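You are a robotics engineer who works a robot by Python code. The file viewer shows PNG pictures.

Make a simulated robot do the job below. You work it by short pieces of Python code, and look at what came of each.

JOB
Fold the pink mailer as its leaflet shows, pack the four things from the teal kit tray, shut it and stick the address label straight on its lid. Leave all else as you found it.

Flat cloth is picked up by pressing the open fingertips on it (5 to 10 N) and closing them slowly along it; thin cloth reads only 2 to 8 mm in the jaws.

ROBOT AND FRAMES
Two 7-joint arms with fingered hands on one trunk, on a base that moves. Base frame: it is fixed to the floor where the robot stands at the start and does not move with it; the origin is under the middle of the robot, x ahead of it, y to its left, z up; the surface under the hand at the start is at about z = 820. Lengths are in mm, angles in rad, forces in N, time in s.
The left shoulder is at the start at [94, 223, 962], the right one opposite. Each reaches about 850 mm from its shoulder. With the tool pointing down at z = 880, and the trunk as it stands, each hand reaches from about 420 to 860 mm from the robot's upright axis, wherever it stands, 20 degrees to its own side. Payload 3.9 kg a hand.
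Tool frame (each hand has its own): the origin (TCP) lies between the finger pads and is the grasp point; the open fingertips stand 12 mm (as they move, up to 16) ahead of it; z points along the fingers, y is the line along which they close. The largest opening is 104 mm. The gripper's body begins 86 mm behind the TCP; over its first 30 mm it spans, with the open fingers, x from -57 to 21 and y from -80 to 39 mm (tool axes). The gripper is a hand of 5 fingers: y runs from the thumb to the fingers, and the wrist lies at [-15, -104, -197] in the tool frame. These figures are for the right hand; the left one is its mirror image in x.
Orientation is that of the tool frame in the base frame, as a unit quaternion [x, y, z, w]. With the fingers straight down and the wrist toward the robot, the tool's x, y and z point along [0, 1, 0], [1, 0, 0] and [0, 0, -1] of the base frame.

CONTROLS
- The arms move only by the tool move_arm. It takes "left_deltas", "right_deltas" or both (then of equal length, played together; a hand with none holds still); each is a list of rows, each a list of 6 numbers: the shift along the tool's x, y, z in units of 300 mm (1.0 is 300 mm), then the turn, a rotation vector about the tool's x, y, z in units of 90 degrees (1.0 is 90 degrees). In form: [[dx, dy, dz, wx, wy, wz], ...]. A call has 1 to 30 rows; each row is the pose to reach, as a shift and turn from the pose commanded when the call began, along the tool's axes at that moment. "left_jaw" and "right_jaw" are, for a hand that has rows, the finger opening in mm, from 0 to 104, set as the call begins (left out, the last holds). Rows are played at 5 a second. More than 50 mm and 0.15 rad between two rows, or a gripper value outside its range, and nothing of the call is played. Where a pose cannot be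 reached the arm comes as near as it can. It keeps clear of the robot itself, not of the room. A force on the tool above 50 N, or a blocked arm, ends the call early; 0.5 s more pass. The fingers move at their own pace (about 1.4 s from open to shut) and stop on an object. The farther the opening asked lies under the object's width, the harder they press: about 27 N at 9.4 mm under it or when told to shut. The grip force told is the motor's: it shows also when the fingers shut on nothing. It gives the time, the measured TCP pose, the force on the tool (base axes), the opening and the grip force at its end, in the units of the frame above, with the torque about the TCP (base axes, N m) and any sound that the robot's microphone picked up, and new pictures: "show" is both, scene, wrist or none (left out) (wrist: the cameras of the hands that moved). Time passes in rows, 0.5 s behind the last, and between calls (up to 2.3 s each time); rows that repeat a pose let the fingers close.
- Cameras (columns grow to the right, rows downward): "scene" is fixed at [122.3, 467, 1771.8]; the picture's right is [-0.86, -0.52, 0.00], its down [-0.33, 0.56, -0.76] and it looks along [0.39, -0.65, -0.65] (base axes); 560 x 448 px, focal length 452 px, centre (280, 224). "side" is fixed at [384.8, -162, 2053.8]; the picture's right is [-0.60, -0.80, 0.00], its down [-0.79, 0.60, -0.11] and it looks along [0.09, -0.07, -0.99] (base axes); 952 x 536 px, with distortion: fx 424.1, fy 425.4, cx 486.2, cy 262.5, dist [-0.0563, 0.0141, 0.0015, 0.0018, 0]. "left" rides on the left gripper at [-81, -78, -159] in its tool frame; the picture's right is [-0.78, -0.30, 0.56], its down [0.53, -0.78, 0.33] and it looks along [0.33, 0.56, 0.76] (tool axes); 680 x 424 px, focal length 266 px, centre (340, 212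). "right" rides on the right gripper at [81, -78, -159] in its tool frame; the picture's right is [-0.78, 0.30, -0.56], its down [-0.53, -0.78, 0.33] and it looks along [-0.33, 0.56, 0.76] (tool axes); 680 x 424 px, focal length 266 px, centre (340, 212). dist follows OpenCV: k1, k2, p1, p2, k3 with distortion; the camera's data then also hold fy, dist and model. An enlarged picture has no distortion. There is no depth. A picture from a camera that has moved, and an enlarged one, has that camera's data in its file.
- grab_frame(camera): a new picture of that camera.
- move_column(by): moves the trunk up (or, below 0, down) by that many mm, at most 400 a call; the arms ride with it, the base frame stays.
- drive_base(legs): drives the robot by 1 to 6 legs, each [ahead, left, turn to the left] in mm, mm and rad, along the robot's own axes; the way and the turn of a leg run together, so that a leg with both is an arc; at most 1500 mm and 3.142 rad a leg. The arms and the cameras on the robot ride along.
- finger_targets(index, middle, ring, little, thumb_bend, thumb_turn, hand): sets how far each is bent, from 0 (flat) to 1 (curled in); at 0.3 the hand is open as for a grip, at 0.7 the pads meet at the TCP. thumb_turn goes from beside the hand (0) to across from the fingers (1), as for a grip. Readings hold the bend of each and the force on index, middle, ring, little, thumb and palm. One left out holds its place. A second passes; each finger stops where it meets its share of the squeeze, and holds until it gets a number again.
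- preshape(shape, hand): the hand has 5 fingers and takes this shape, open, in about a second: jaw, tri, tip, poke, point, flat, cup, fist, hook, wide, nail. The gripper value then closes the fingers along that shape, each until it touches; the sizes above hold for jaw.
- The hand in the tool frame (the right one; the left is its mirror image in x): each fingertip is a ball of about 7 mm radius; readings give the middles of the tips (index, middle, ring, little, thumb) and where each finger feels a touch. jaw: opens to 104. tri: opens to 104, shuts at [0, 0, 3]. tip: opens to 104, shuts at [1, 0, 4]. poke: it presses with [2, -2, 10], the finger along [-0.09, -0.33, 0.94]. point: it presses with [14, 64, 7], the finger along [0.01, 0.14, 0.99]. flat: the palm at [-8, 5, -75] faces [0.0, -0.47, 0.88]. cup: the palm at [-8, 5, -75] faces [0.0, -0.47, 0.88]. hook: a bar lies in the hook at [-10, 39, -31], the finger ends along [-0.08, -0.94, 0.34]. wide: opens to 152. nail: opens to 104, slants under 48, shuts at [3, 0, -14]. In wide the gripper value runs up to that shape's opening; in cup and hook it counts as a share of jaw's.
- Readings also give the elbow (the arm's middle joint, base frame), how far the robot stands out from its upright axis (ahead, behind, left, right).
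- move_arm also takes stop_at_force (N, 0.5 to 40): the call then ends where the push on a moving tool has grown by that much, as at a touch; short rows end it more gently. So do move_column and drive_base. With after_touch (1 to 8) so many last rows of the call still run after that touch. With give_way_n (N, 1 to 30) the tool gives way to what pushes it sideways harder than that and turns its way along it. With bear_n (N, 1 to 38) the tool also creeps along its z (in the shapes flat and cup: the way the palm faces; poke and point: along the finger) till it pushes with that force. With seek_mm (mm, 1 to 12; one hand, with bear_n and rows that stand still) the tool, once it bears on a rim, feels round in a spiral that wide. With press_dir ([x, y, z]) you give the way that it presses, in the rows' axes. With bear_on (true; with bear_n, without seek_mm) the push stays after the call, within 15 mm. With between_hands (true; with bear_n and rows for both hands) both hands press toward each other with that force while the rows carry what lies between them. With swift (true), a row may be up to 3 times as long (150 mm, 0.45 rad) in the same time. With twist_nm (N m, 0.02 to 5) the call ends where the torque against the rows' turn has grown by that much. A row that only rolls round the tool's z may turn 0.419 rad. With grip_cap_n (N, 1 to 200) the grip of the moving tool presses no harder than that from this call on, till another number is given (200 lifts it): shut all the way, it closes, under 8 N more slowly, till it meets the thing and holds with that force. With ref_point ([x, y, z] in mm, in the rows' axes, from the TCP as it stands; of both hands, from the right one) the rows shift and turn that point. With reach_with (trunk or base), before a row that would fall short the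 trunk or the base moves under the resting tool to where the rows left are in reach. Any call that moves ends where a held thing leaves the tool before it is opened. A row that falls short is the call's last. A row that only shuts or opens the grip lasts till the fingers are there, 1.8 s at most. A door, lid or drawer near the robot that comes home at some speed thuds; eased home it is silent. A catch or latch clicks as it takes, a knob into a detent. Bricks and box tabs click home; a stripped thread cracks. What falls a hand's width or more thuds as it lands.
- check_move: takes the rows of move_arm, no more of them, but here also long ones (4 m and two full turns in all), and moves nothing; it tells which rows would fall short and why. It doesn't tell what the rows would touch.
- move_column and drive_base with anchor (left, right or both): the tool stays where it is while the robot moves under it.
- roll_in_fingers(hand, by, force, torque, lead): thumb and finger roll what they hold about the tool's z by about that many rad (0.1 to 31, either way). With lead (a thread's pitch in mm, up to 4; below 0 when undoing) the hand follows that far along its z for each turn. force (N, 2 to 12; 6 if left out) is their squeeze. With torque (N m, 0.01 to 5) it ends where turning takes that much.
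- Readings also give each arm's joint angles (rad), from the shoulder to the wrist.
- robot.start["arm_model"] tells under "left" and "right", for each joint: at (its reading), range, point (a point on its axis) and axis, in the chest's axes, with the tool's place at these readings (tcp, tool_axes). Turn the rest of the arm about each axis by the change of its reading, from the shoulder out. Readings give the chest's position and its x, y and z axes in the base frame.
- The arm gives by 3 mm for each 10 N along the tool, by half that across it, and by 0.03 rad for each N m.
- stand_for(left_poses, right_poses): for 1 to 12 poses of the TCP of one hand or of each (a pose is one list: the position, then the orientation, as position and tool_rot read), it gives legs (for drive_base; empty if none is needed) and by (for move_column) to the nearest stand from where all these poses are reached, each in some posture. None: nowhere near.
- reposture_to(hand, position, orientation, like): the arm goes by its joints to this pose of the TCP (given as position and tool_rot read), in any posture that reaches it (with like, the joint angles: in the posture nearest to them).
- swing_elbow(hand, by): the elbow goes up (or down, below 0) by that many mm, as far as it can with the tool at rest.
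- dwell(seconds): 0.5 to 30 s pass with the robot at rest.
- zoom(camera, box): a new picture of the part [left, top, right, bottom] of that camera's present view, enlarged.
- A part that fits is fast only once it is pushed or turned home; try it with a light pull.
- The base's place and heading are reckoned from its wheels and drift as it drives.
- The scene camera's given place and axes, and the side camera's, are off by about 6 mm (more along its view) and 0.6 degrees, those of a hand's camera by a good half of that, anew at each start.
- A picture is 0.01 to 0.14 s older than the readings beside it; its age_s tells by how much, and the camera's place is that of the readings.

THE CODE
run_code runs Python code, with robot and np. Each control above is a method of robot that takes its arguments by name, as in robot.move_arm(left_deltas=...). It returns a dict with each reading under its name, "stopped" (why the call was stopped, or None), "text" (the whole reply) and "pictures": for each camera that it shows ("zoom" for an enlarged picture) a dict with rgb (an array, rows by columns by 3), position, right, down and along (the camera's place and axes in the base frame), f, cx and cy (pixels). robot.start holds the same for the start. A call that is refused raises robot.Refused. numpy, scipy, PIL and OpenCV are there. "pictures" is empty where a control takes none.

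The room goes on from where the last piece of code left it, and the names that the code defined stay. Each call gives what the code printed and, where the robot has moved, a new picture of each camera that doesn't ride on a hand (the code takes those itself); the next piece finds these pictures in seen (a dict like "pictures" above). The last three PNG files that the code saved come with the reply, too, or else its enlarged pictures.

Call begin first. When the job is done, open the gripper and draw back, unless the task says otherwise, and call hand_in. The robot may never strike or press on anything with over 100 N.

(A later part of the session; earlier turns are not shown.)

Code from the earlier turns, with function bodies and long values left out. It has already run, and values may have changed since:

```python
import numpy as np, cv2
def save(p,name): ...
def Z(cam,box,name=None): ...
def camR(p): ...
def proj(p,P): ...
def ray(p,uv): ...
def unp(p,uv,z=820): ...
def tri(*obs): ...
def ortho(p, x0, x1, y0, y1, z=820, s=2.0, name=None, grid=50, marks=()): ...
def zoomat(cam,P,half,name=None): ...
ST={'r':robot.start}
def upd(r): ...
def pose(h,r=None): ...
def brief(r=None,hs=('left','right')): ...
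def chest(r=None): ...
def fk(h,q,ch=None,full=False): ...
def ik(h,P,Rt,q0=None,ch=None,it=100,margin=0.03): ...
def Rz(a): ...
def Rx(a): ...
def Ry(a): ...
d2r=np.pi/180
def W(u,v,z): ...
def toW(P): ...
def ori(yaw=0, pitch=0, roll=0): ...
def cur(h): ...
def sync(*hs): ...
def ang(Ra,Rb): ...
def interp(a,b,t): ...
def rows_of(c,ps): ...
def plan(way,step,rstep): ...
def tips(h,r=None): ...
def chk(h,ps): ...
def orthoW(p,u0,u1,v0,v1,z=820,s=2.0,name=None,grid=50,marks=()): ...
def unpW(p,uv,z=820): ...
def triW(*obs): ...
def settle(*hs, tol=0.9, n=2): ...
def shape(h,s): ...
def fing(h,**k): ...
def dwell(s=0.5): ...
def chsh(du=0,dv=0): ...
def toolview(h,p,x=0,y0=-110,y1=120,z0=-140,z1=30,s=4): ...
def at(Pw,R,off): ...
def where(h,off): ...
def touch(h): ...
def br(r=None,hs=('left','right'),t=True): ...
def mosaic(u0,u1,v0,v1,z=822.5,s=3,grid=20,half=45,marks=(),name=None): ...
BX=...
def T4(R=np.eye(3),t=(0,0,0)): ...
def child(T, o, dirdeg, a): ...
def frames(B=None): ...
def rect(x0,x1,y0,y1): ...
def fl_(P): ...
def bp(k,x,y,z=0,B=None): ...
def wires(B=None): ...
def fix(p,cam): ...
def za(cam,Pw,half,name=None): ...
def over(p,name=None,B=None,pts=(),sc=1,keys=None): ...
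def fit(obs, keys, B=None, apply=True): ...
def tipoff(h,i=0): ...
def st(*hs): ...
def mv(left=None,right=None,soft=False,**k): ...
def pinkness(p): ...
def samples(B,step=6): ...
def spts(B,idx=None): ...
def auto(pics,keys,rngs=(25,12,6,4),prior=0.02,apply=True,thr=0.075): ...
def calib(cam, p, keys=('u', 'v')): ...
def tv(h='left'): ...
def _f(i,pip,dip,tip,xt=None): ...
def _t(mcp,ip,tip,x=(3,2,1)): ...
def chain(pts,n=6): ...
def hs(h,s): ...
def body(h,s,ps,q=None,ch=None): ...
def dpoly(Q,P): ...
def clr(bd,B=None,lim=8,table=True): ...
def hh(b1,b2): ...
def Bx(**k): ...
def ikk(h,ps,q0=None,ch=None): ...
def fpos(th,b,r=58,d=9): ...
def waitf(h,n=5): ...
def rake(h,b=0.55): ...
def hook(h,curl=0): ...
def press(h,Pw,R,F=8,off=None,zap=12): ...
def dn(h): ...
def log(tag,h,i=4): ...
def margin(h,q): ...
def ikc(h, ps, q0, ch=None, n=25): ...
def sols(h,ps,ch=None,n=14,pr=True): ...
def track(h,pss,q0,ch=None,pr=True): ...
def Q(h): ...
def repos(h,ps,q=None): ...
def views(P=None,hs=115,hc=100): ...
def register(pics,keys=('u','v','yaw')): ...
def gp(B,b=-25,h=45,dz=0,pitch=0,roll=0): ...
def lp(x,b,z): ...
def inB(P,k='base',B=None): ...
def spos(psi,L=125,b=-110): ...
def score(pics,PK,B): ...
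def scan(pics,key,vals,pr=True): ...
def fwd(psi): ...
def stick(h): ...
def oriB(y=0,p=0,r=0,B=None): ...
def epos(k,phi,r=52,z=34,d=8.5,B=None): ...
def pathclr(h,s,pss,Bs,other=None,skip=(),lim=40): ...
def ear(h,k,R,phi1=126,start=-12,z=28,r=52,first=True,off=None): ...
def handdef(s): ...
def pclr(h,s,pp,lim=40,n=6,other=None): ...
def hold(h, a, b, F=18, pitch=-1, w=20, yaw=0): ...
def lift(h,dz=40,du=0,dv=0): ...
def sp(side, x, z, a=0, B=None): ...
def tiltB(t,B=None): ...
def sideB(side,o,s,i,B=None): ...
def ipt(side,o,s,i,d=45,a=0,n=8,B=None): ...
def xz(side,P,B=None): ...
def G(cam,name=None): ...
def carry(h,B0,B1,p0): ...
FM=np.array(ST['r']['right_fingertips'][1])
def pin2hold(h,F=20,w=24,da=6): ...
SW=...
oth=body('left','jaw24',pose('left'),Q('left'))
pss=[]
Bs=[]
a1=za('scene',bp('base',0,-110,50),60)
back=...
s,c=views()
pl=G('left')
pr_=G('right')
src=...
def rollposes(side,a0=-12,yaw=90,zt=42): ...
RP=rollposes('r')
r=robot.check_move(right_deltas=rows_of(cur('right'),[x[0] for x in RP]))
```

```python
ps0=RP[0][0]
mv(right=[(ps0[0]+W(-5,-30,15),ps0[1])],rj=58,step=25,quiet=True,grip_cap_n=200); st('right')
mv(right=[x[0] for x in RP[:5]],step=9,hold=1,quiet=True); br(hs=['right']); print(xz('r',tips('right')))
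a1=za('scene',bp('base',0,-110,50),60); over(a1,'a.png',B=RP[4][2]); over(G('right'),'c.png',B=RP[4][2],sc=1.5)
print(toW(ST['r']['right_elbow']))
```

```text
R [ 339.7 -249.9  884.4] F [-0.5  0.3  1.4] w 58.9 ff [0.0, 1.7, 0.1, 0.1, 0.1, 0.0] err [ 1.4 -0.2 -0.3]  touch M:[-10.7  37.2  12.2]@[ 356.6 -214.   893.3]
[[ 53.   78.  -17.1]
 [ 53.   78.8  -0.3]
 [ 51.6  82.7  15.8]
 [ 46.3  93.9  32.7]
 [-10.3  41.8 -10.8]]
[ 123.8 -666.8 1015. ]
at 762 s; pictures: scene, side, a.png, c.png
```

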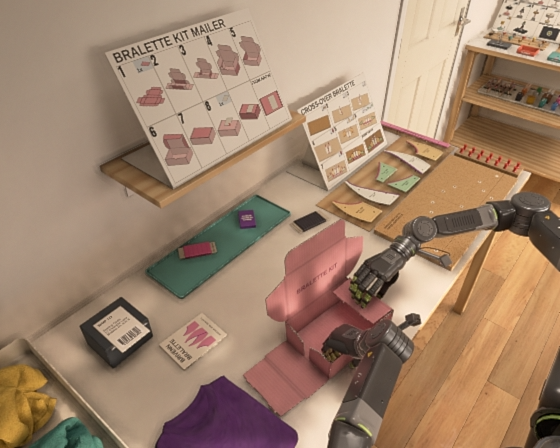

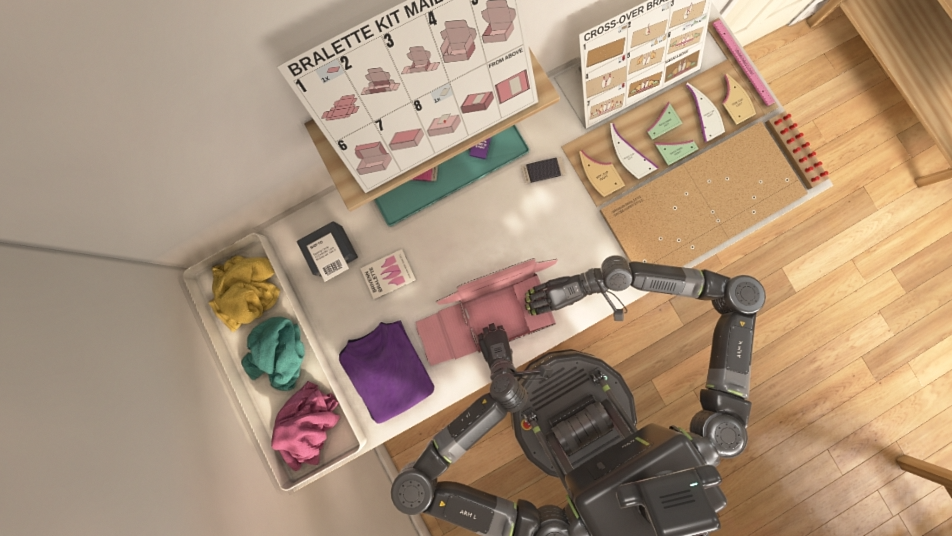

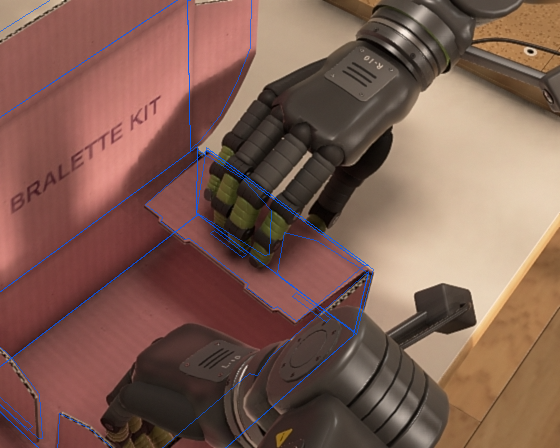

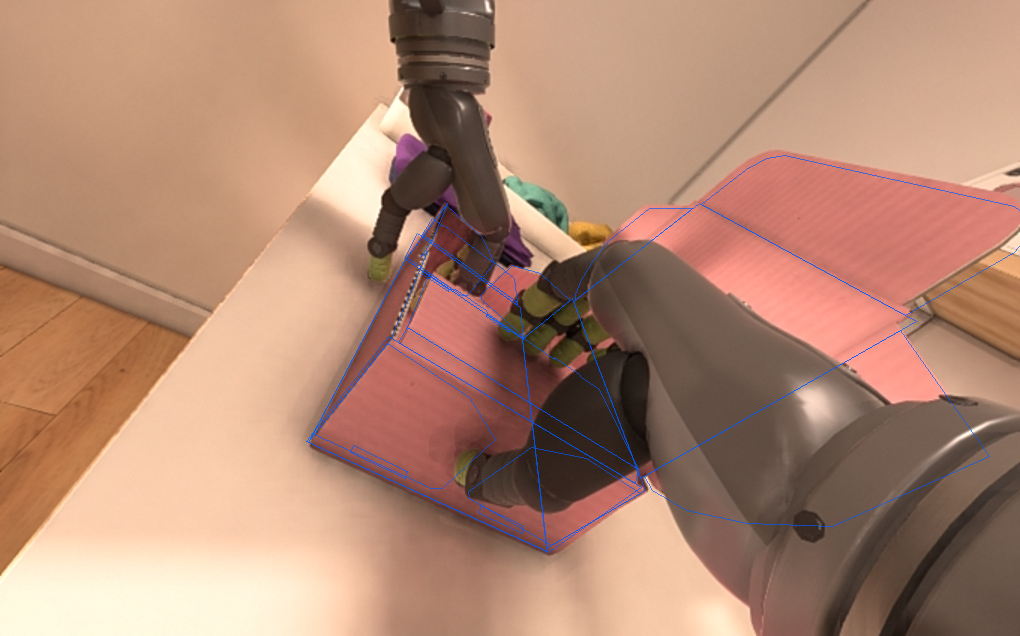

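```python
for k in (5,6,7,8):
    ps,w,B,inf=RP[k]
    mv(right=ps,rj=w,step=5,rstep=0.07,quiet=True); log('%d w%.0f'%(B['rs']+B['ri'],ST['r']['right_width']),'right',1); print('    ',xz('r',tips('right'))[[1,4],:2].ravel())
a1=za('scene',bp('base',0,-110,40),45); over(a1,'a.png',B=B); over(G('left'),'b.png',B=B,sc=1.5); over(G('right'),'c.png',B=B,sc=1.5)
```

```text
110 w48 [ 355.7 -217.9  884.4] F [-1.3 -1.8  1.3] [1.0, 1.2, 0.4, 0.0, 3.8, 0.0] | other [-0.8  1.4 21.5] [('I', [5.8, 26.6, 7.8]), ('M', [-12.1, 30.5, 12.3]), ('R', [-29.6, 25.7, 8.2]), ('T', [0.5, -25.5, 5.3])]
     [53.7 62.9 -6.  41.6]
126 w40 [ 354.7 -224.   874.8] F [ 1.3 -0.   2.5] [1.5, 1.4, 0.1, 0.1, 3.6, 0.0] | other [-0.1 -0.1 19.7] [('I', [4.8, 24.4, 8.2]), ('M', [-13.1, 28.2, 11.4]), ('T', [0.3, -20.6, 4.0])]
     [47.5 53.3 -7.3 43.8]
140 w36 [ 354.8 -228.2  865.9] F [0.1 0.3 3.1] [1.9, 1.1, 0.1, 0.0, 3.5, 0.0] | other [-0.3  0.1 20. ] [('I', [5.9, 20.3, 7.9]), ('M', [-13.2, 22.2, 10.5]), ('T', [-0.2, -17.3, 3.6])]
     [43.4 44.4 -6.4 44.7]
153 w26 [ 351.3 -240.9  858.6] F [-0.9 -4.9  3.5] [2.8, 0.4, 0.0, 0.1, 8.4, 0.0] | other [-0.6  1.9 21.1] [('I', [5.8, 13.4, 5.9]), ('M', [-11.2, 13.7, 5.7]), ('T', [0.9, -11.2, 1.4])]
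     [30.2 37.1 -4.9 40.1]
at 767 s; pictures: scene, side, a.png, b.png, c.png
```

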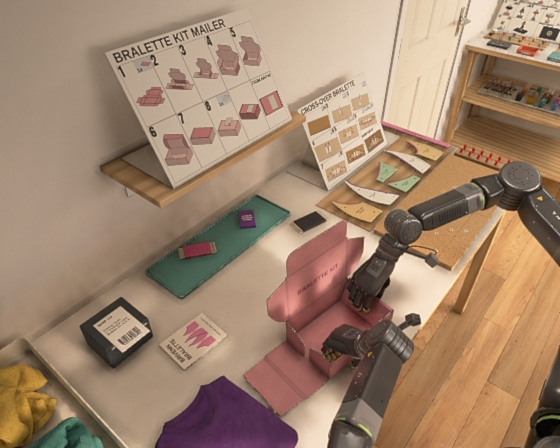

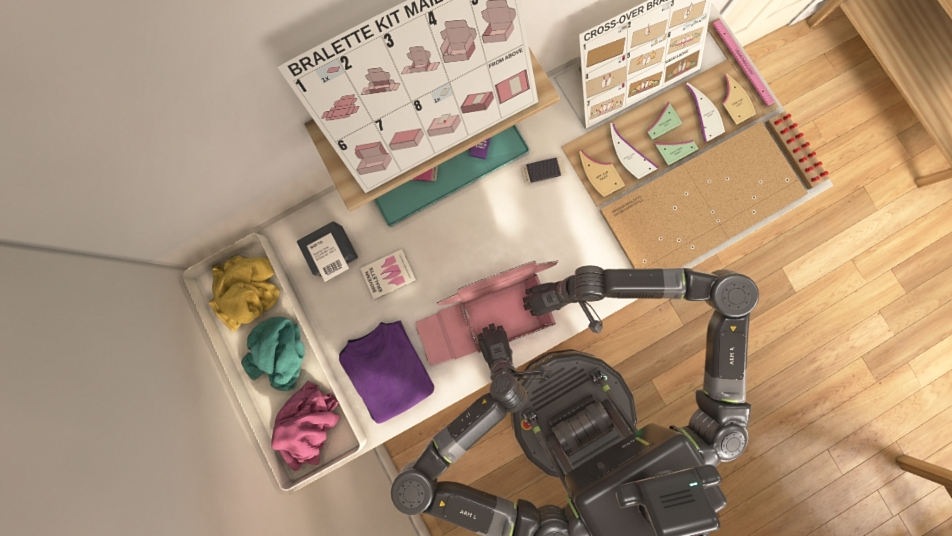

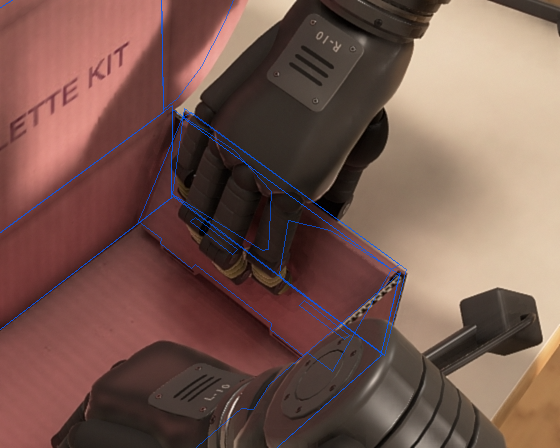

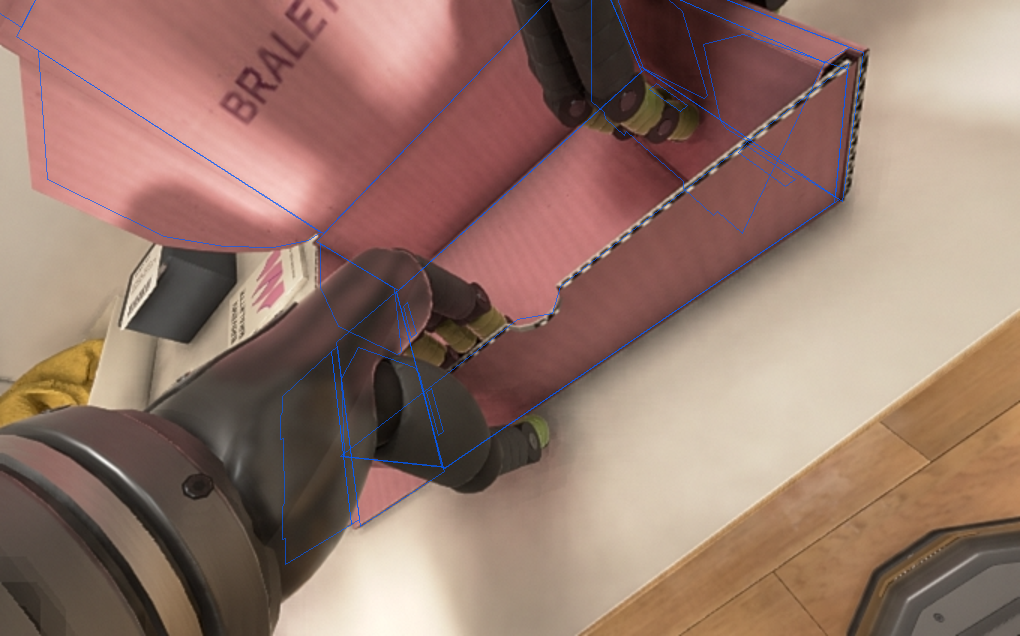

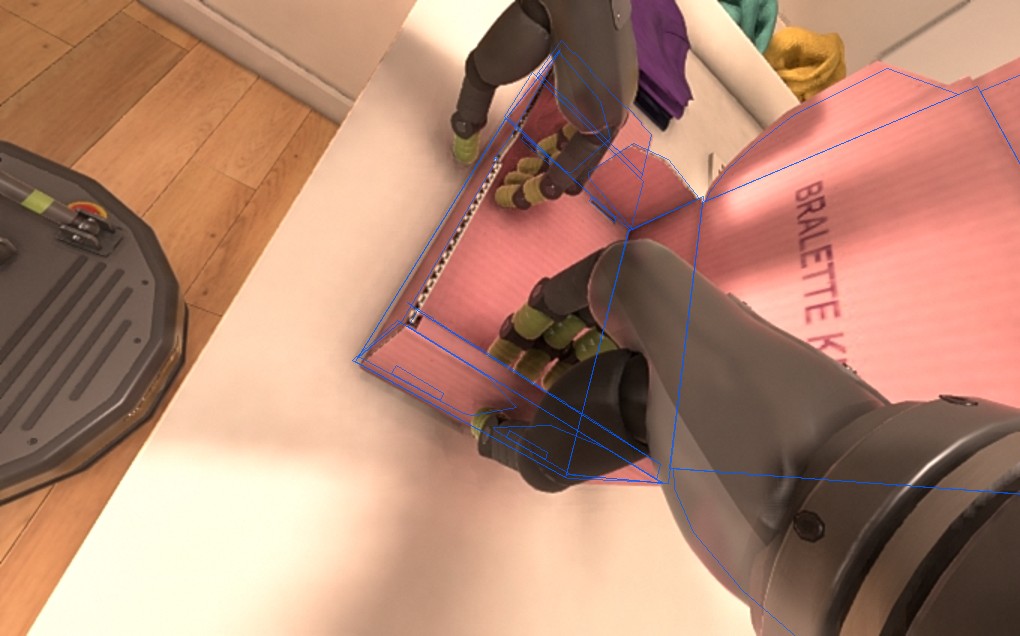

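```python
for k in (9,10,11):
    ps,w,B,inf=RP[k]
    mv(right=ps,rj=w,step=3,rstep=0.07,hold=1,quiet=True); log('%d w%.0f'%(B['rs']+B['ri'],ST['r']['right_width']),'right',1); print('    ',xz('r',tips('right'))[[1,4],:2].ravel())
a1=za('scene',bp('base',0,-110,30),40); over(a1,'a.png',B=B); save(a1,'c.png'); over(G('left'),'b.png',B=B,sc=1.5)
```

```text
165 w21 [ 350.3 -246.   856.5] F [ 0.7 -1.6  7.3] [5.6, 2.4, 0.0, 0.1, 8.5, 0.0] | other [-0.9  0.1 20.8] [('I', [5.9, 12.3, 4.7]), ('M', [-10.5, 12.0, 5.4]), ('T', [-0.1, -9.2, 2.0])]
     [25.  35.  -7.2 38.1]
174 w19 [ 350.1 -247.9  857. ] F [0.7 1.7 7.6] [11.2, 5.1, 0.7, 0.0, 14.3, 0.1] | other [-0.9 -0.7 19.7] [('I', [5.7, 10.9, 5.6]), ('M', [-11.5, 11.3, 6.3]), ('R', [-27.0, 9.9, 2.0]), ('T', [0.5, -9.4, 1.7])]
     [23.1 35.5 -6.8 38.5]
180 w17 [ 349.6 -247.8  857.1] F [ 0.2  2.9 11.4] [15.1, 7.9, 2.4, 0.0, 21.0, 0.0] | other [ 0.6 -0.8 18.6] [('I', [6.2, 10.8, 5.8]), ('M', [-12.7, 12.0, 7.8]), ('R', [-26.6, 9.9, 0.8]), ('T', [0.5, -8.6, 2.3])]
     [23.2 35.6 -6.8 38.1]
at 770 s; pictures: scene, side, a.png, c.png, b.png
```

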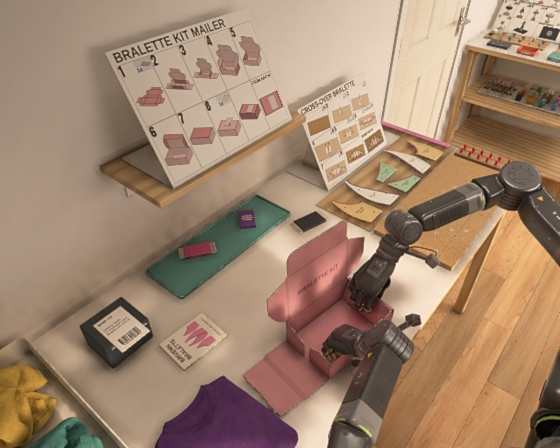

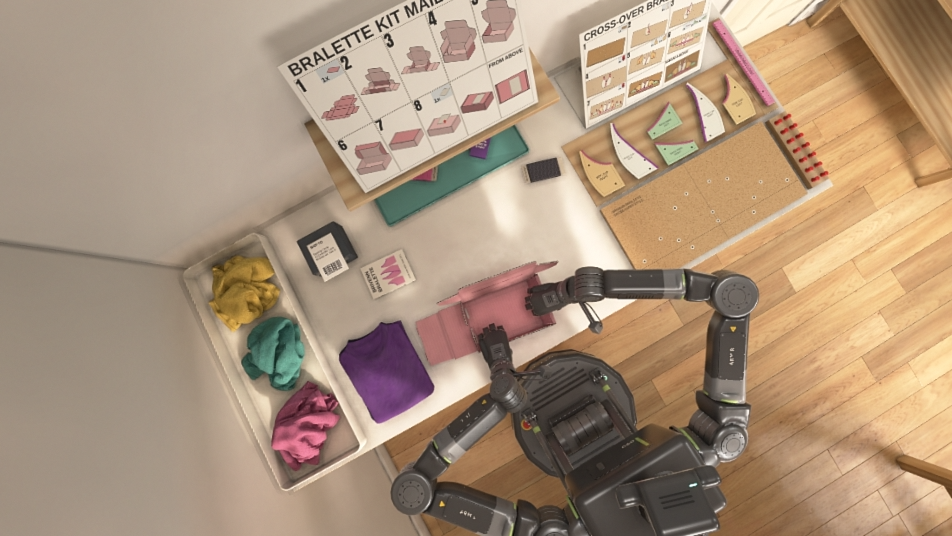

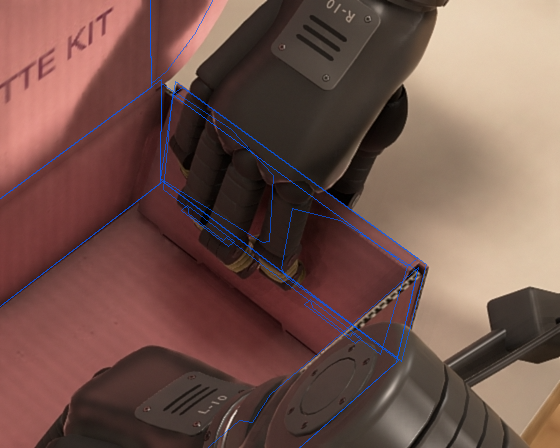

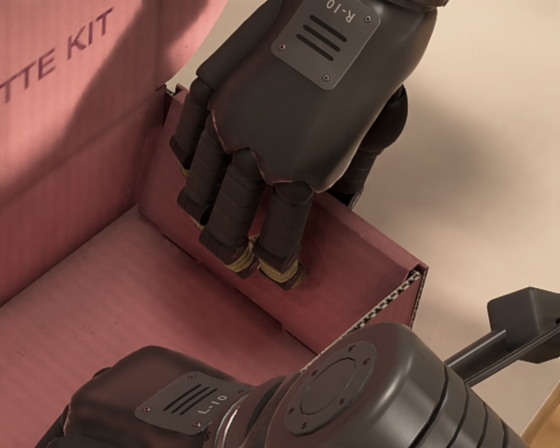

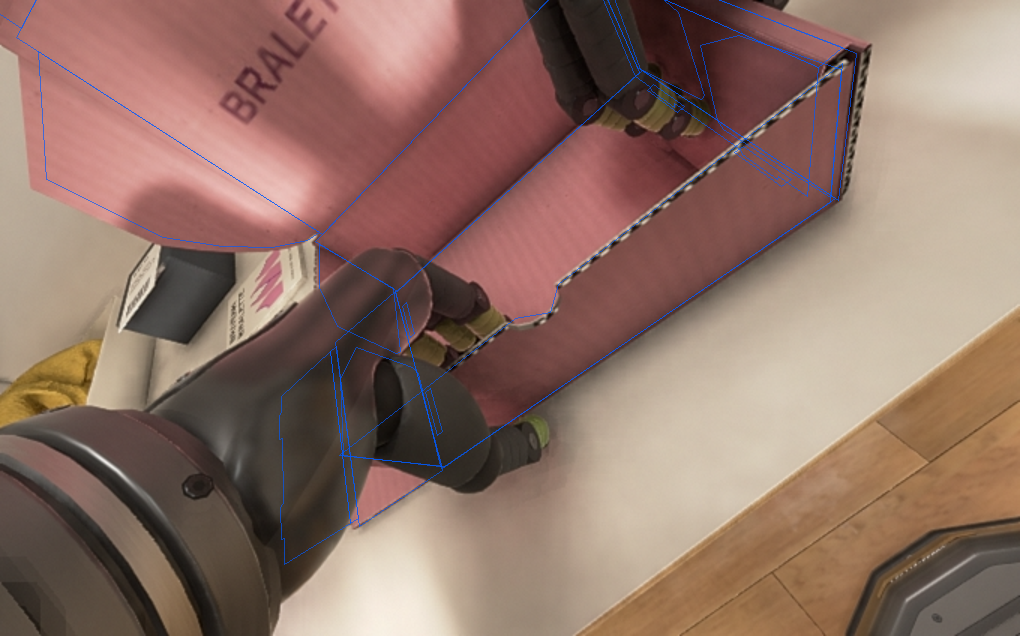

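```python
src='''
def jawpose(side,T,p,w,a0=-12,yaw=90):
    g=1 if side=='l' else -1; M=np.array(T,float)+(w+14.5)/2*np.array([np.cos(p*d2r),np.sin(p*d2r)])
    return at(sp(side,M[0],M[1],a0),oriB(-g*yaw,p),(0,-0.5,3))
def jlog(h,side):
    log('w%.0f'%ST['r'][h+'_width'],h,1); print('    ',xz(side,tips(h))[[0,1,4],:2].ravel())
'''
open('h22.py','w').write(src); exec(src)
Bq=sideB('r',90,85,73)
for T,p,w in (((-8,39),-5,22),((-8,38),-14,27),((-8,37),-22,30),((-7.5,31),-22,14)):
    ps=jawpose('r',T,p,w); bd=body('right','jaw%d'%w,ps); print(clr(bd,Bq,lim=5),hh(bd,oth))
print(robot.check_move(right_deltas=rows_of(cur('right'),[jawpose('r',(-8,37),-22,30)]))['text'][:150])
mv(right=jawpose('r',(-8,39),-5,22),rj=22,step=3,quiet=True); jlog('right','r')
mv(right=jawpose('r',(-8,38),-14,27),rj=27,step=3,rstep=0.06,quiet=True); jlog('right','r')
mv(right=jawpose('r',(-8,37),-22,30),rj=31,step=3,rstep=0.06,hold=1,quiet=True); jlog('right','r')
a1=za('scene',bp('base',0,-110,30),40); save(a1,'c.png'); over(G('left'),'b.png',B=Bq,sc=1.5)
```

```text
[(-2.9, 'ro', 'T'), (-2.7, 'ri', 'M'), (-1.8, 'ri', 'I'), (-0.9, 'ri', 'R'), (0.1, 'fr', 'T'), (2.8, 'ri', 'L'), (4.6, 'rs', 'T')] (79.8, 'I', 'palm')
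[(-2.7, 'ro', 'T'), (-2.0, 'ri', 'M'), (-0.9, 'ri', 'I'), (-0.6, 'rs', 'T'), (0.3, 'fr', 'T'), (0.3, 'ri', 'R')] (65.0, 'I', 'palm')
[(-5.2, 'ro', 'T'), (-5.2, 'rs', 'T'), (-4.0, 'ri', 'M'), (-2.7, 'ri', 'I'), (-1.3, 'ri', 'R'), (0.4, 'fr', 'T'), (1.0, 'ri', 'T'), (4.3, 'ri', 'L')] (51.3, 'cam', 'cam')
[(-7.9, 'ri', 'I'), (-7.2, 'ri', 'M'), (-6.5, 'ri', 'R'), (-6.3, 'ro', 'T'), (-6.1, 'ri', 'L'), (-6.1, 'rs', 'T'), (-1.0, 'fr', 'T'), (0.3, 'ri', 'T')] (55.6, 'cam', 'cam')
every row is in reach
right fingertips at the last pose, as now bent (base frame): [[299.0, -283.0, 843.0], [316.0, -287.0, 843.0], [331.0, -291.0, 84
w23 [ 352.3 -242.   855. ] F [-0.4 -0.9 -1.4] [1.0, 0.1, 0.0, 0.0, 2.5, 0.1] | other [ 0.4 -0.8 18.8] [('I', [5.7, 12.4, 7.2]), ('T', [0.4, -12.2, 2.3])]
     [28.8 32.8 29.4 33.5 -7.4 37.2]
w27 [ 352.9 -241.8  848.9] F [ 0.1 -3.8  3. ] [0.9, 0.2, 0.4, 0.1, 5.5, 0.1] | other [-0.8  0.9 20.6] [('I', [5.9, 12.9, 6.1]), ('R', [-28.1, 10.7, 3.1]), ('T', [0.3, -13.3, 1.3])]
     [28.5 27.8 29.6 27.4 -5.2 37.9]
w33 [ 351.6 -240.2  842. ] F [ 0.7 -3.5  3.8] [0.7, 0.5, 0.1, 0.0, 5.0, 0.1] | other [-1.9  0.7 20.6] [('I', [5.5, 16.4, 6.7]), ('M', [-14.7, 17.6, 10.4]), ('T', [0.3, -27.6, -29.3])]
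     [29.2 21.  31.  20.5 -8.4 37.4]
at 774 s; pictures: scene, side, c.png, b.png
```

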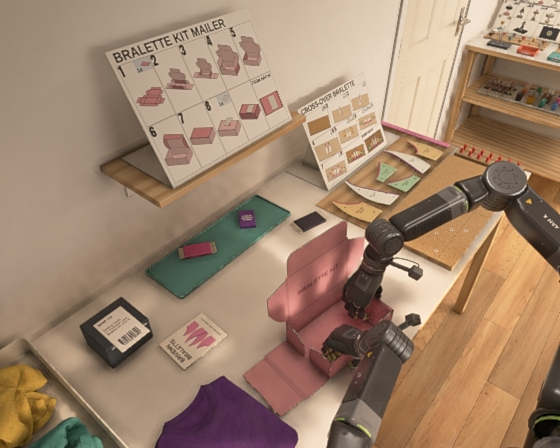

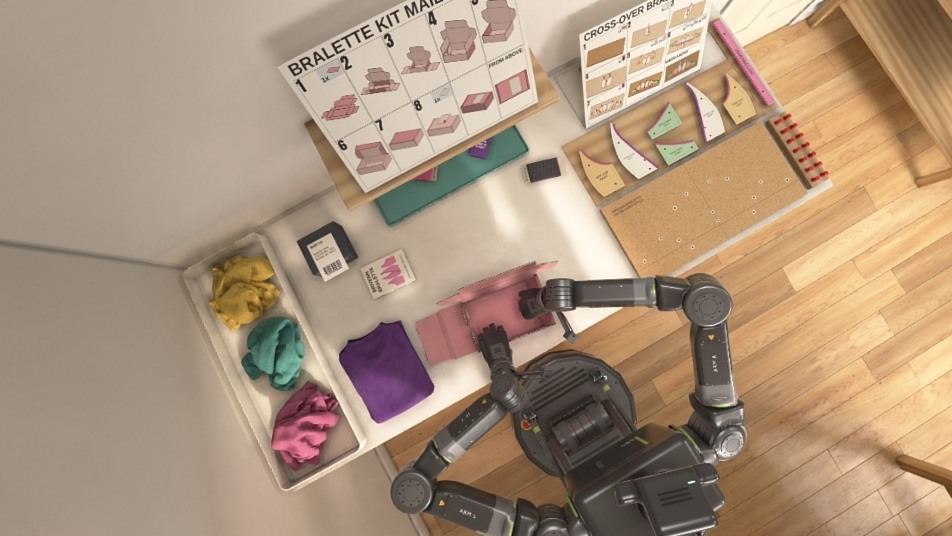

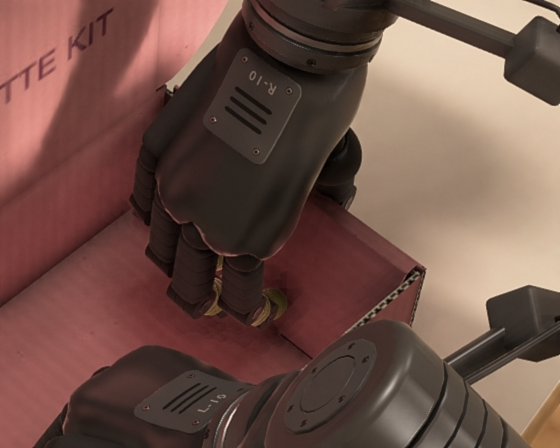

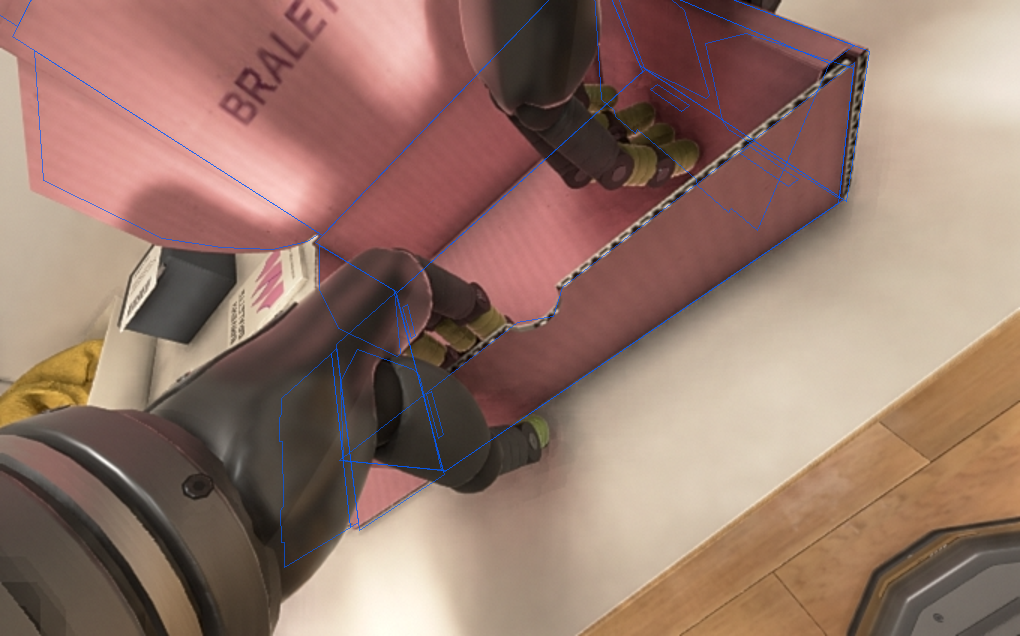

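```python
for T,p,w in (((-9,35.5),-20,26),((-9,33.5),-18,21),((-9,31),-16,16),((-9,29),-14,11)):
    mv(right=jawpose('r',T,p,w),rj=w,step=2,rstep=0.05,hold=1,quiet=True); jlog('right','r')
    if 'click' in ST['r']['text'].lower(): break
a1=za('scene',bp('base',0,-110,30),40); save(a1,'c.png'); over(G('left'),'b.png',B=sideB('r',90,90,90),sc=1.5)
```

```text
w26 [ 350.8 -242.1  843.9] F [-0.3 -2.8  4. ] [3.7, 1.2, 0.1, 0.0, 7.2, 0.1] | other [-0.8 -0.4 20. ] [('I', [6.3, 14.3, 6.8]), ('M', [-12.4, 16.3, 9.4]), ('T', [-0.3, -13.2, 0.1])]
     [26.4 22.1 29.  22.4 -6.8 36.2]
w22 [ 351.1 -246.6  843.9] F [ 0.7 -2.8  4.1] [4.6, 2.2, 0.6, 0.0, 10.3, 0.1] | other [ 0.8  0.2 19.5] [('I', [6.5, 12.1, 5.7]), ('M', [-15.0, 14.4, 9.0]), ('R', [-26.4, 9.8, 2.6]), ('T', [0.3, -11.1, -0.1])]
     [24.4 22.  24.6 22.4 -6.5 33. ]
w18 [ 351.5 -250.7  844.8] F [ 0.6 -2.1  4.7] [5.6, 2.4, 0.5, 0.0, 11.0, 0.1] | other [-0.2 -0.3 18.6] [('I', [6.2, 9.4, 5.4]), ('M', [-11.9, 10.3, 6.3]), ('R', [-28.1, 6.4, 1.9]), ('T', [-0.5, -9.2, 0.6])]
     [20.  23.9 20.6 23.3 -6.5 32. ]
w14 [ 348.5 -255.3  845.1] F [ 0.3 -2.5  4.1] [5.9, 2.4, 1.1, 0.0, 12.0, 0.0] | other [ 0.5 -0.5 18.3] [('I', [5.5, 7.5, 3.7]), ('M', [-9.9, 6.1, 3.6]), ('R', [-26.9, 6.0, 1.4]), ('T', [0.0, -5.5, -0.6])]
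     [13.8 23.9 15.6 23.6 -6.3 31.3]
at 778 s; pictures: scene, side, c.png, b.png
```

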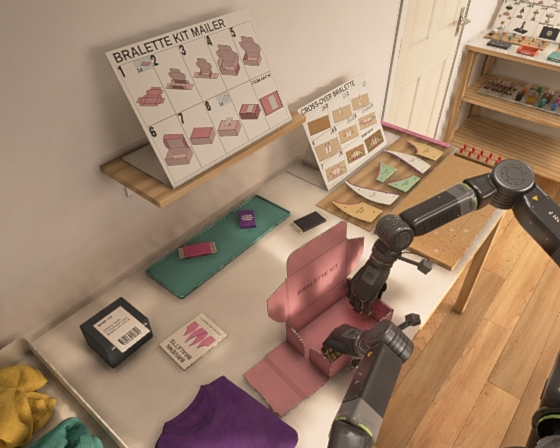

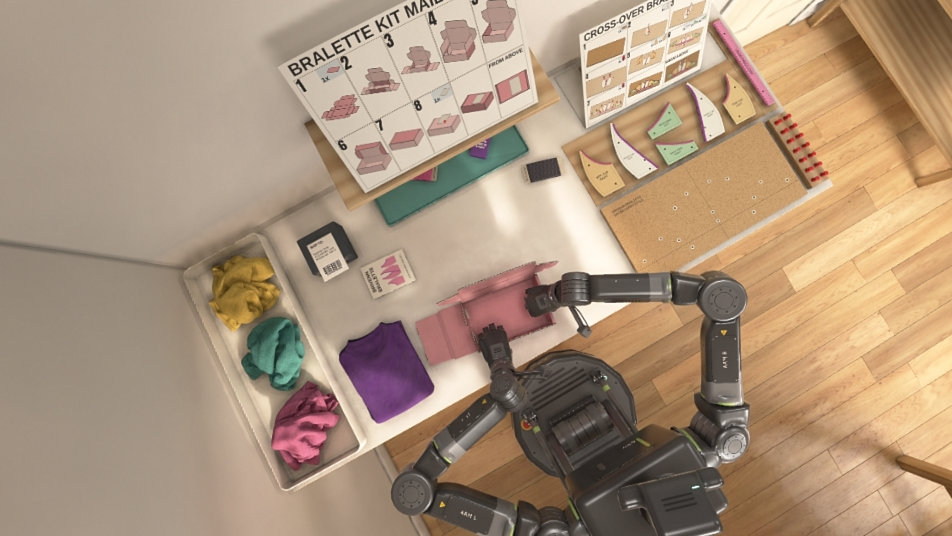

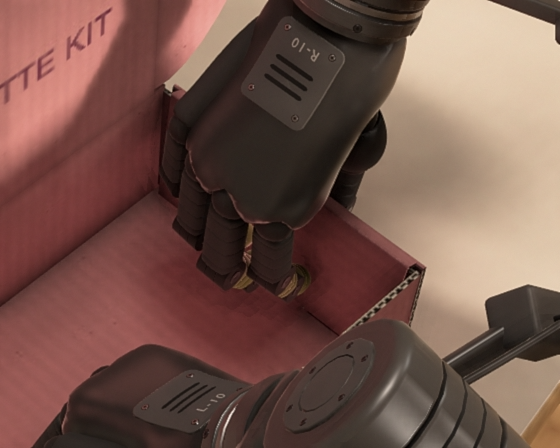

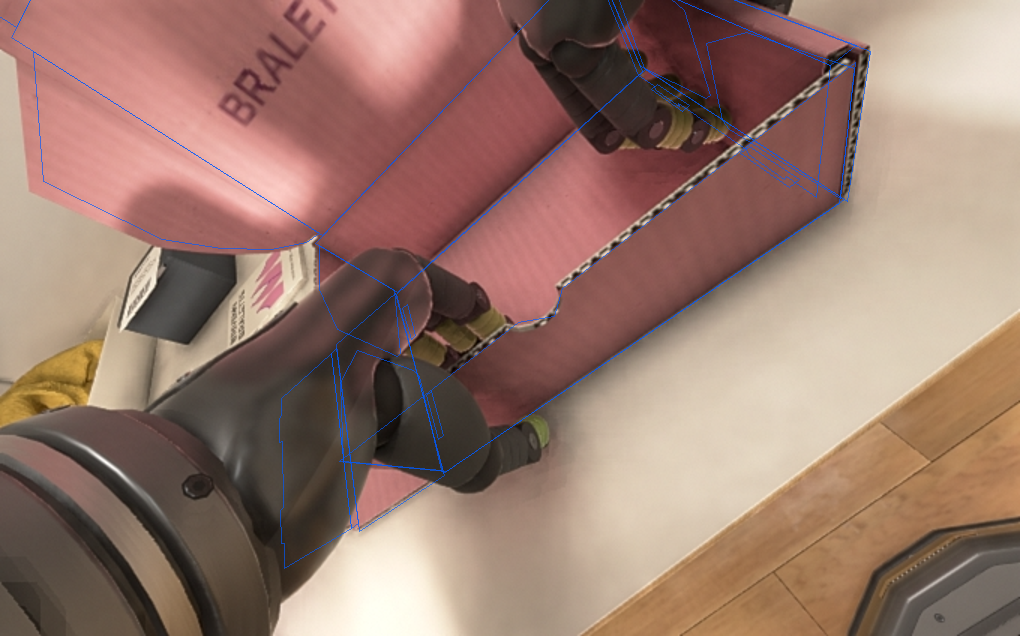

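```python
for T,p,w in (((-9,27.5),-12,7),((-9,26),-10,3)):
    mv(right=jawpose('r',T,p,w),rj=w,step=2,rstep=0.05,hold=1,quiet=True); jlog('right','r')
    if 'click' in ST['r']['text'].lower(): print('CLICK'); break
a1=za('scene',bp('base',0,-110,30),40); save(a1,'c.png'); over(G('left'),'b.png',B=sideB('r',90,90,90),sc=1.5)
```

```text
w11 [ 351.1 -255.7  844.3] F [ 0.8 -0.1  5.4] [6.2, 3.1, 1.2, 0.0, 11.0, 0.0] | other [-1.1 -0.6 19.5] [('I', [6.0, 6.3, 4.8]), ('M', [-10.6, 5.8, 3.4]), ('R', [-26.8, 4.4, 1.2]), ('T', [0.3, -5.1, 0.2])]
     [13.9 22.5 15.7 22.8 -4.9 27.5]
w9 [ 348.7 -257.1  844.9] F [1.5 1.8 4.1] [9.6, 5.9, 3.0, 0.3, 16.1, 0.0] | other [-0.3 -1.8 21. ] [('I', [4.9, 5.9, 3.3]), ('M', [-9.5, 5.8, 4.1]), ('R', [-27.6, 5.8, 1.2]), ('T', [0.0, -3.6, 1.0])]
     [12.8 22.1 13.8 23.4 -5.2 27.8]
at 781 s; pictures: scene, side, c.png, b.png
```

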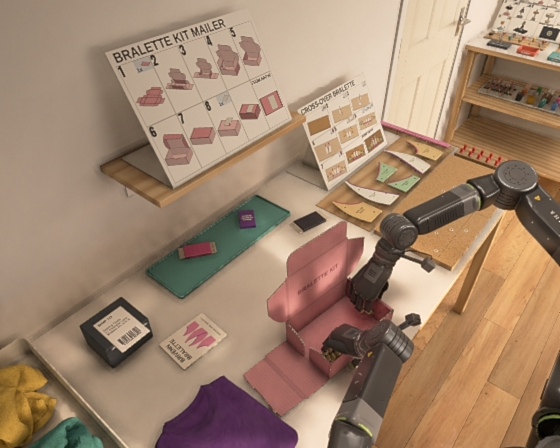

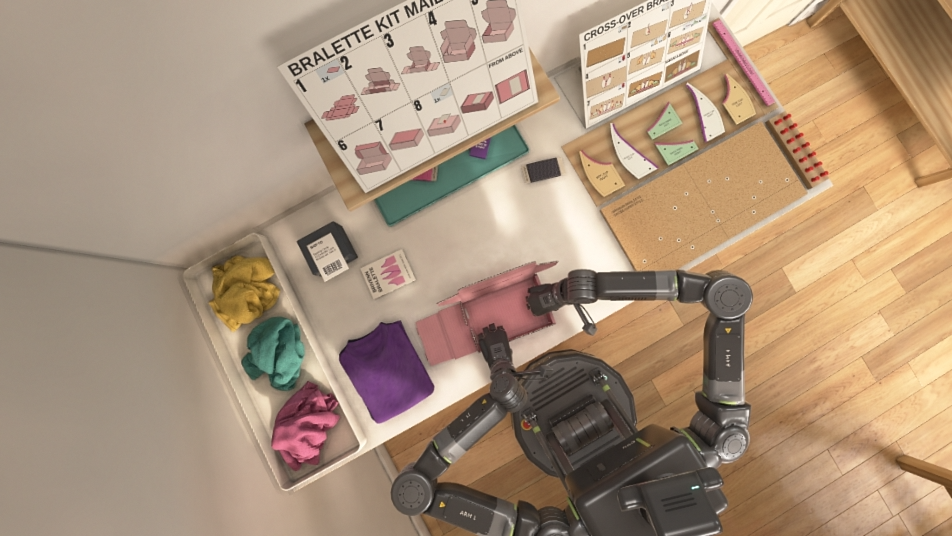

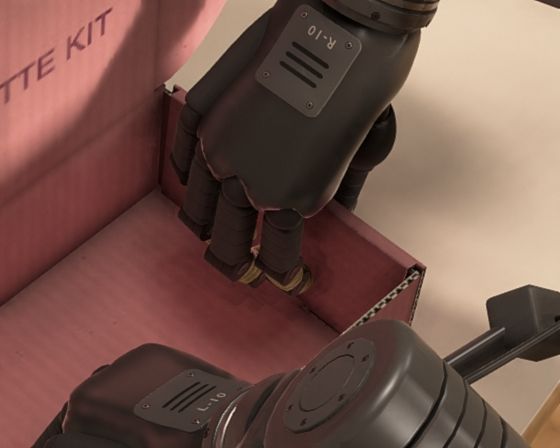

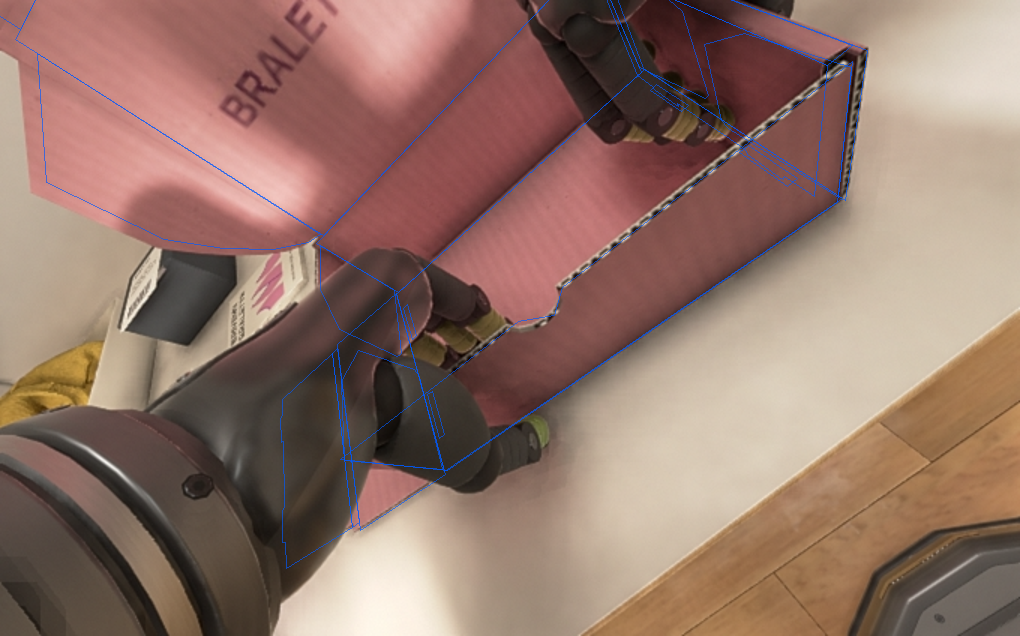

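```python
print([k for k in ST['r'].keys()]); print(ST['r']['text'][:1500])
mv(right=jawpose('r',(-14,27),-8,22),rj=22,step=2,rstep=0.05,hold=2,quiet=True); jlog('right','r')
a1=za('scene',bp('base',0,-110,30),40); save(a1,'c.png'); save(G('left'),'b.png')
```

```text
['stopped', 'text', 'clock', 'left_position', 'left_tool_rot', 'left_force', 'left_still pressing with', 'left_ft_torque', 'left_width', 'left_grip_force', 'left_shape', 'left_bend', 'left_finger forces', 'left_fingertips', 'left_touch', 'left_joint angles', 'left_elbow', 'right_position', 'right_tool_rot', 'right_force', 'right_ft_torque', 'right_width', 'right_grip_force', 'right_shape', 'right_bend', 'right_finger forces', 'right_fingertips', 'right_touch', 'right_joint angles', 'right_elbow', "right joints allow a turn about the tool's z of", 'trunk travel left (down, up)', 'robot x, y, heading', 'stands out', 'chest position', 'chest axes', 'pictures']
clock: 780.8
left_position: [294.3, -144.5, 834.9]
left_tool_rot: [0.827, 0.562, 0.0, 0.007]
left_force: [-0.5, -1.8, 21.0]
left_still pressing with: 20
left_ft_torque: [-0.22, -0.34, -0.08]
left_width: 22.2
left_grip_force: 0.0
left_shape: jaw
left_bend: [0.61, 0.61, 0.6, 0.6, 0.61, 1.0]
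left_finger forces: [11.1, 9.3, 0.0, 0.1, 0.0, 0.0]
left_fingertips: [[-6.2, 19.4, 4.1], [10.4, 19.8, 3.8], [28.5, 20.5, 1.2], [43.5, 22.4, -12.5], [-0.1, -19.9, 2.8]]
left_touch: [[-9.9, 20.4, 12.4], [9.0, 17.2, 11.7], -, -, -]
left_joint angles: [1.677, 0.801, -1.597, 2.18, 0.892, -1.278, 1.241]
left_elbow: [166.3, 209.2, 1042.8]
right_position: [299.1, -306.9, 849.6]
right_tool_rot: [0.146, 0.985, -0.087, -0.011]
right_force: [1.7, 1.6, 4.1]
right_ft_torque: [0.04, -0.01, 0.09]
right_width: 8.7
right_grip_force: 17.6
right_shape: jaw
right_bend: [0.68, 0.68, 0.68, 0.7, 0.67, 1.0]
right_finger forces: [9.6, 5.9, 3.0, 0.3, 16.1, 0.0]
right_fingertips: [[6.1, 9.9, 4.3], [-10.6, 10.6, 2.9], [-28.2, 10.0, -0.1], [-43.3, 9.4, -12.4], [0.2, -8.9, 1.9]]
right_touch: [[4.9, 5.9, 3.3], [-9.5, 5.8, 4.1], [-27.6, 5.8, 1.2], -, [0.0, -3.6, 1.0]]
right_joint angles: [2.018, 0.511, -1.951, 1.642, 2.012, -0.885, -0.45]
right_elbow: [99.4, -598.5, 1133.1]
right joints allow a turn about the tool's z of: [3.491, -2.443]
trunk travel left (down, up): [-176.0, 215.0]
robot x, y, heading: [-192.6, -191.9, -0.133]
stands out: [567.0, 423.0, 509.0, 442.0]
chest position: [-173.3, -192.5, 1061.8]
chest axes: [[0
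w22 [ 349.3 -250.6  842.5] F [ 0.1 -0.1  0. ] [0.1, 0.0, 0.0, 0.1, 0.0, 0.1] | other [-0.4 -0.5 18.9] []
  >> heard: click, click
     [ 19.7  21.1  20.4  21.  -16.8  27.3]
at 783 s; pictures: scene, side, c.png, b.png
```

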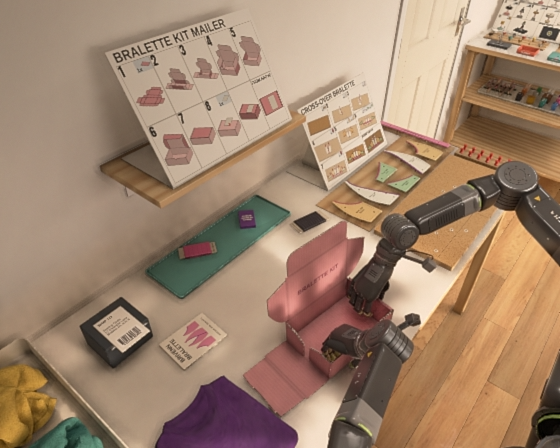

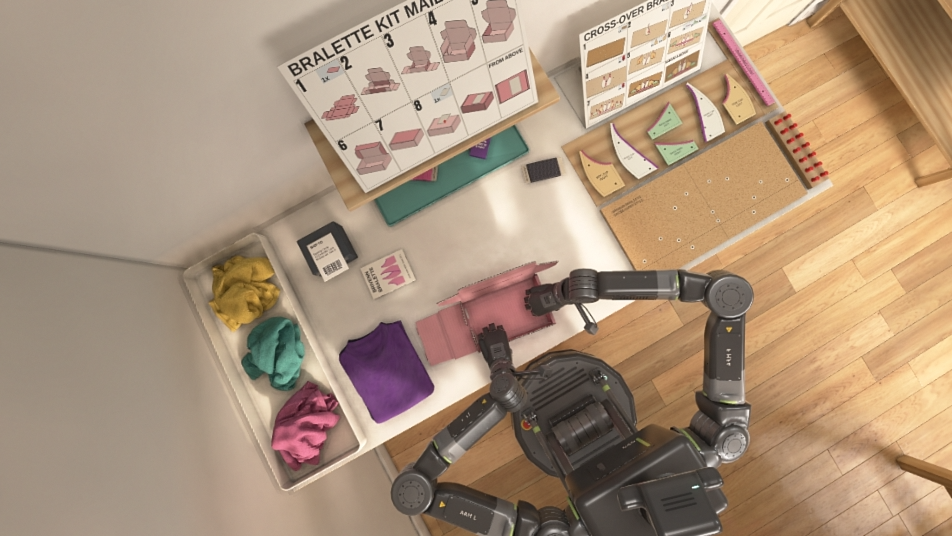

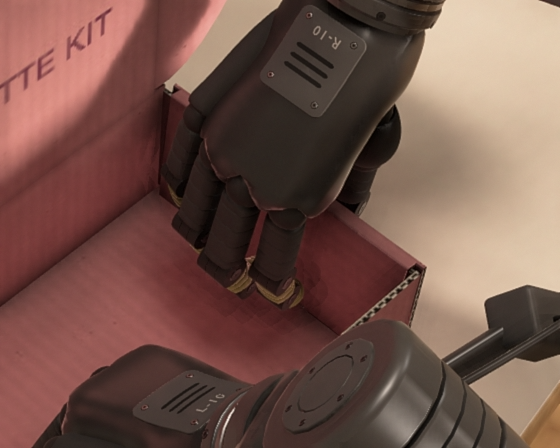

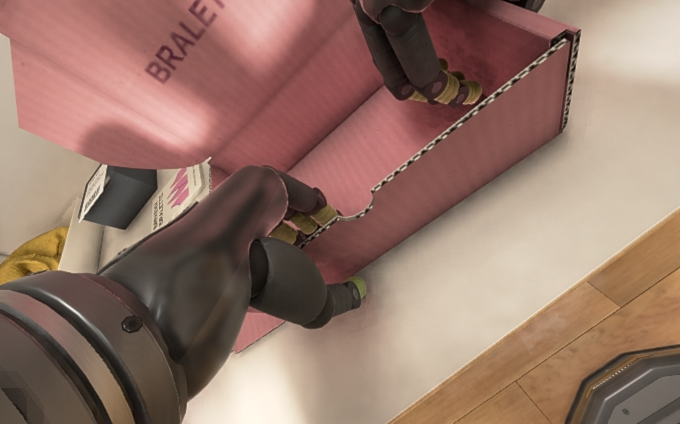

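```python
BX.update(ro=90,rs=90,ri=90)
mv(right=jawpose('r',(-17,27),-3,28),rj=28,quiet=True,step=5)
lift('right',85)
lift('left',95)
s,c=views(); auto([s,c],['u','v','yaw','b','f','lid'],rngs=(8,5,4))
BN=Bx(u=365,v=-270,yaw=14)
FML=FM*[-1,1,1]
Rl=oriB(-90,20,B=BN)
pl_=[(W(270,0,990),ori(-35,0)), at(sp('l',-175,130,-35,BN),Rl,FML)]
pclr('left','jaw24',pl_); print(robot.check_move(left_deltas=rows_of(cur('left'),pl_))['text'][:200].split('\n')[0])
mv(left=pl_)
Rr=oriB(0,0); Pp=bp('f',42,35)
pr=[(W(*(Pp+[-15,-40,95])),oriB(45,0)),(W(*(Pp+[0,0,70])),Rr)]
pclr('right','jaw28',pr); print(robot.check_move(right_deltas=rows_of(cur('right'),pr))['text'][:200].split('\n')[0])
s,c=views(); over(s,'a.png'); save(za('scene',bp('base',0,-60,30),45),'b.png')
```

```text
fit {'u': 366.4, 'v': -160.0, 'yaw': -9.2, 'b': 87.1, 'f': 90.2, 'lid': -1.6} med res 0.67 [212, 158]
left clear [(30.3, 'f', 'T'), (99,)]
every row is in reach
L [230.3  89.3 898.3] F [ 0.5 -0.4  0. ] w 23.6 ff [0.0, 0.0, 0.0, 0.1, 0.0, 0.0] err [2.2 1.4 1.2] 
right clear [(33.1, 'ri', 'M'), (36.5, 'f', 'M')]
every row is in reach
at 792 s; pictures: scene, side, a.png, b.png
```

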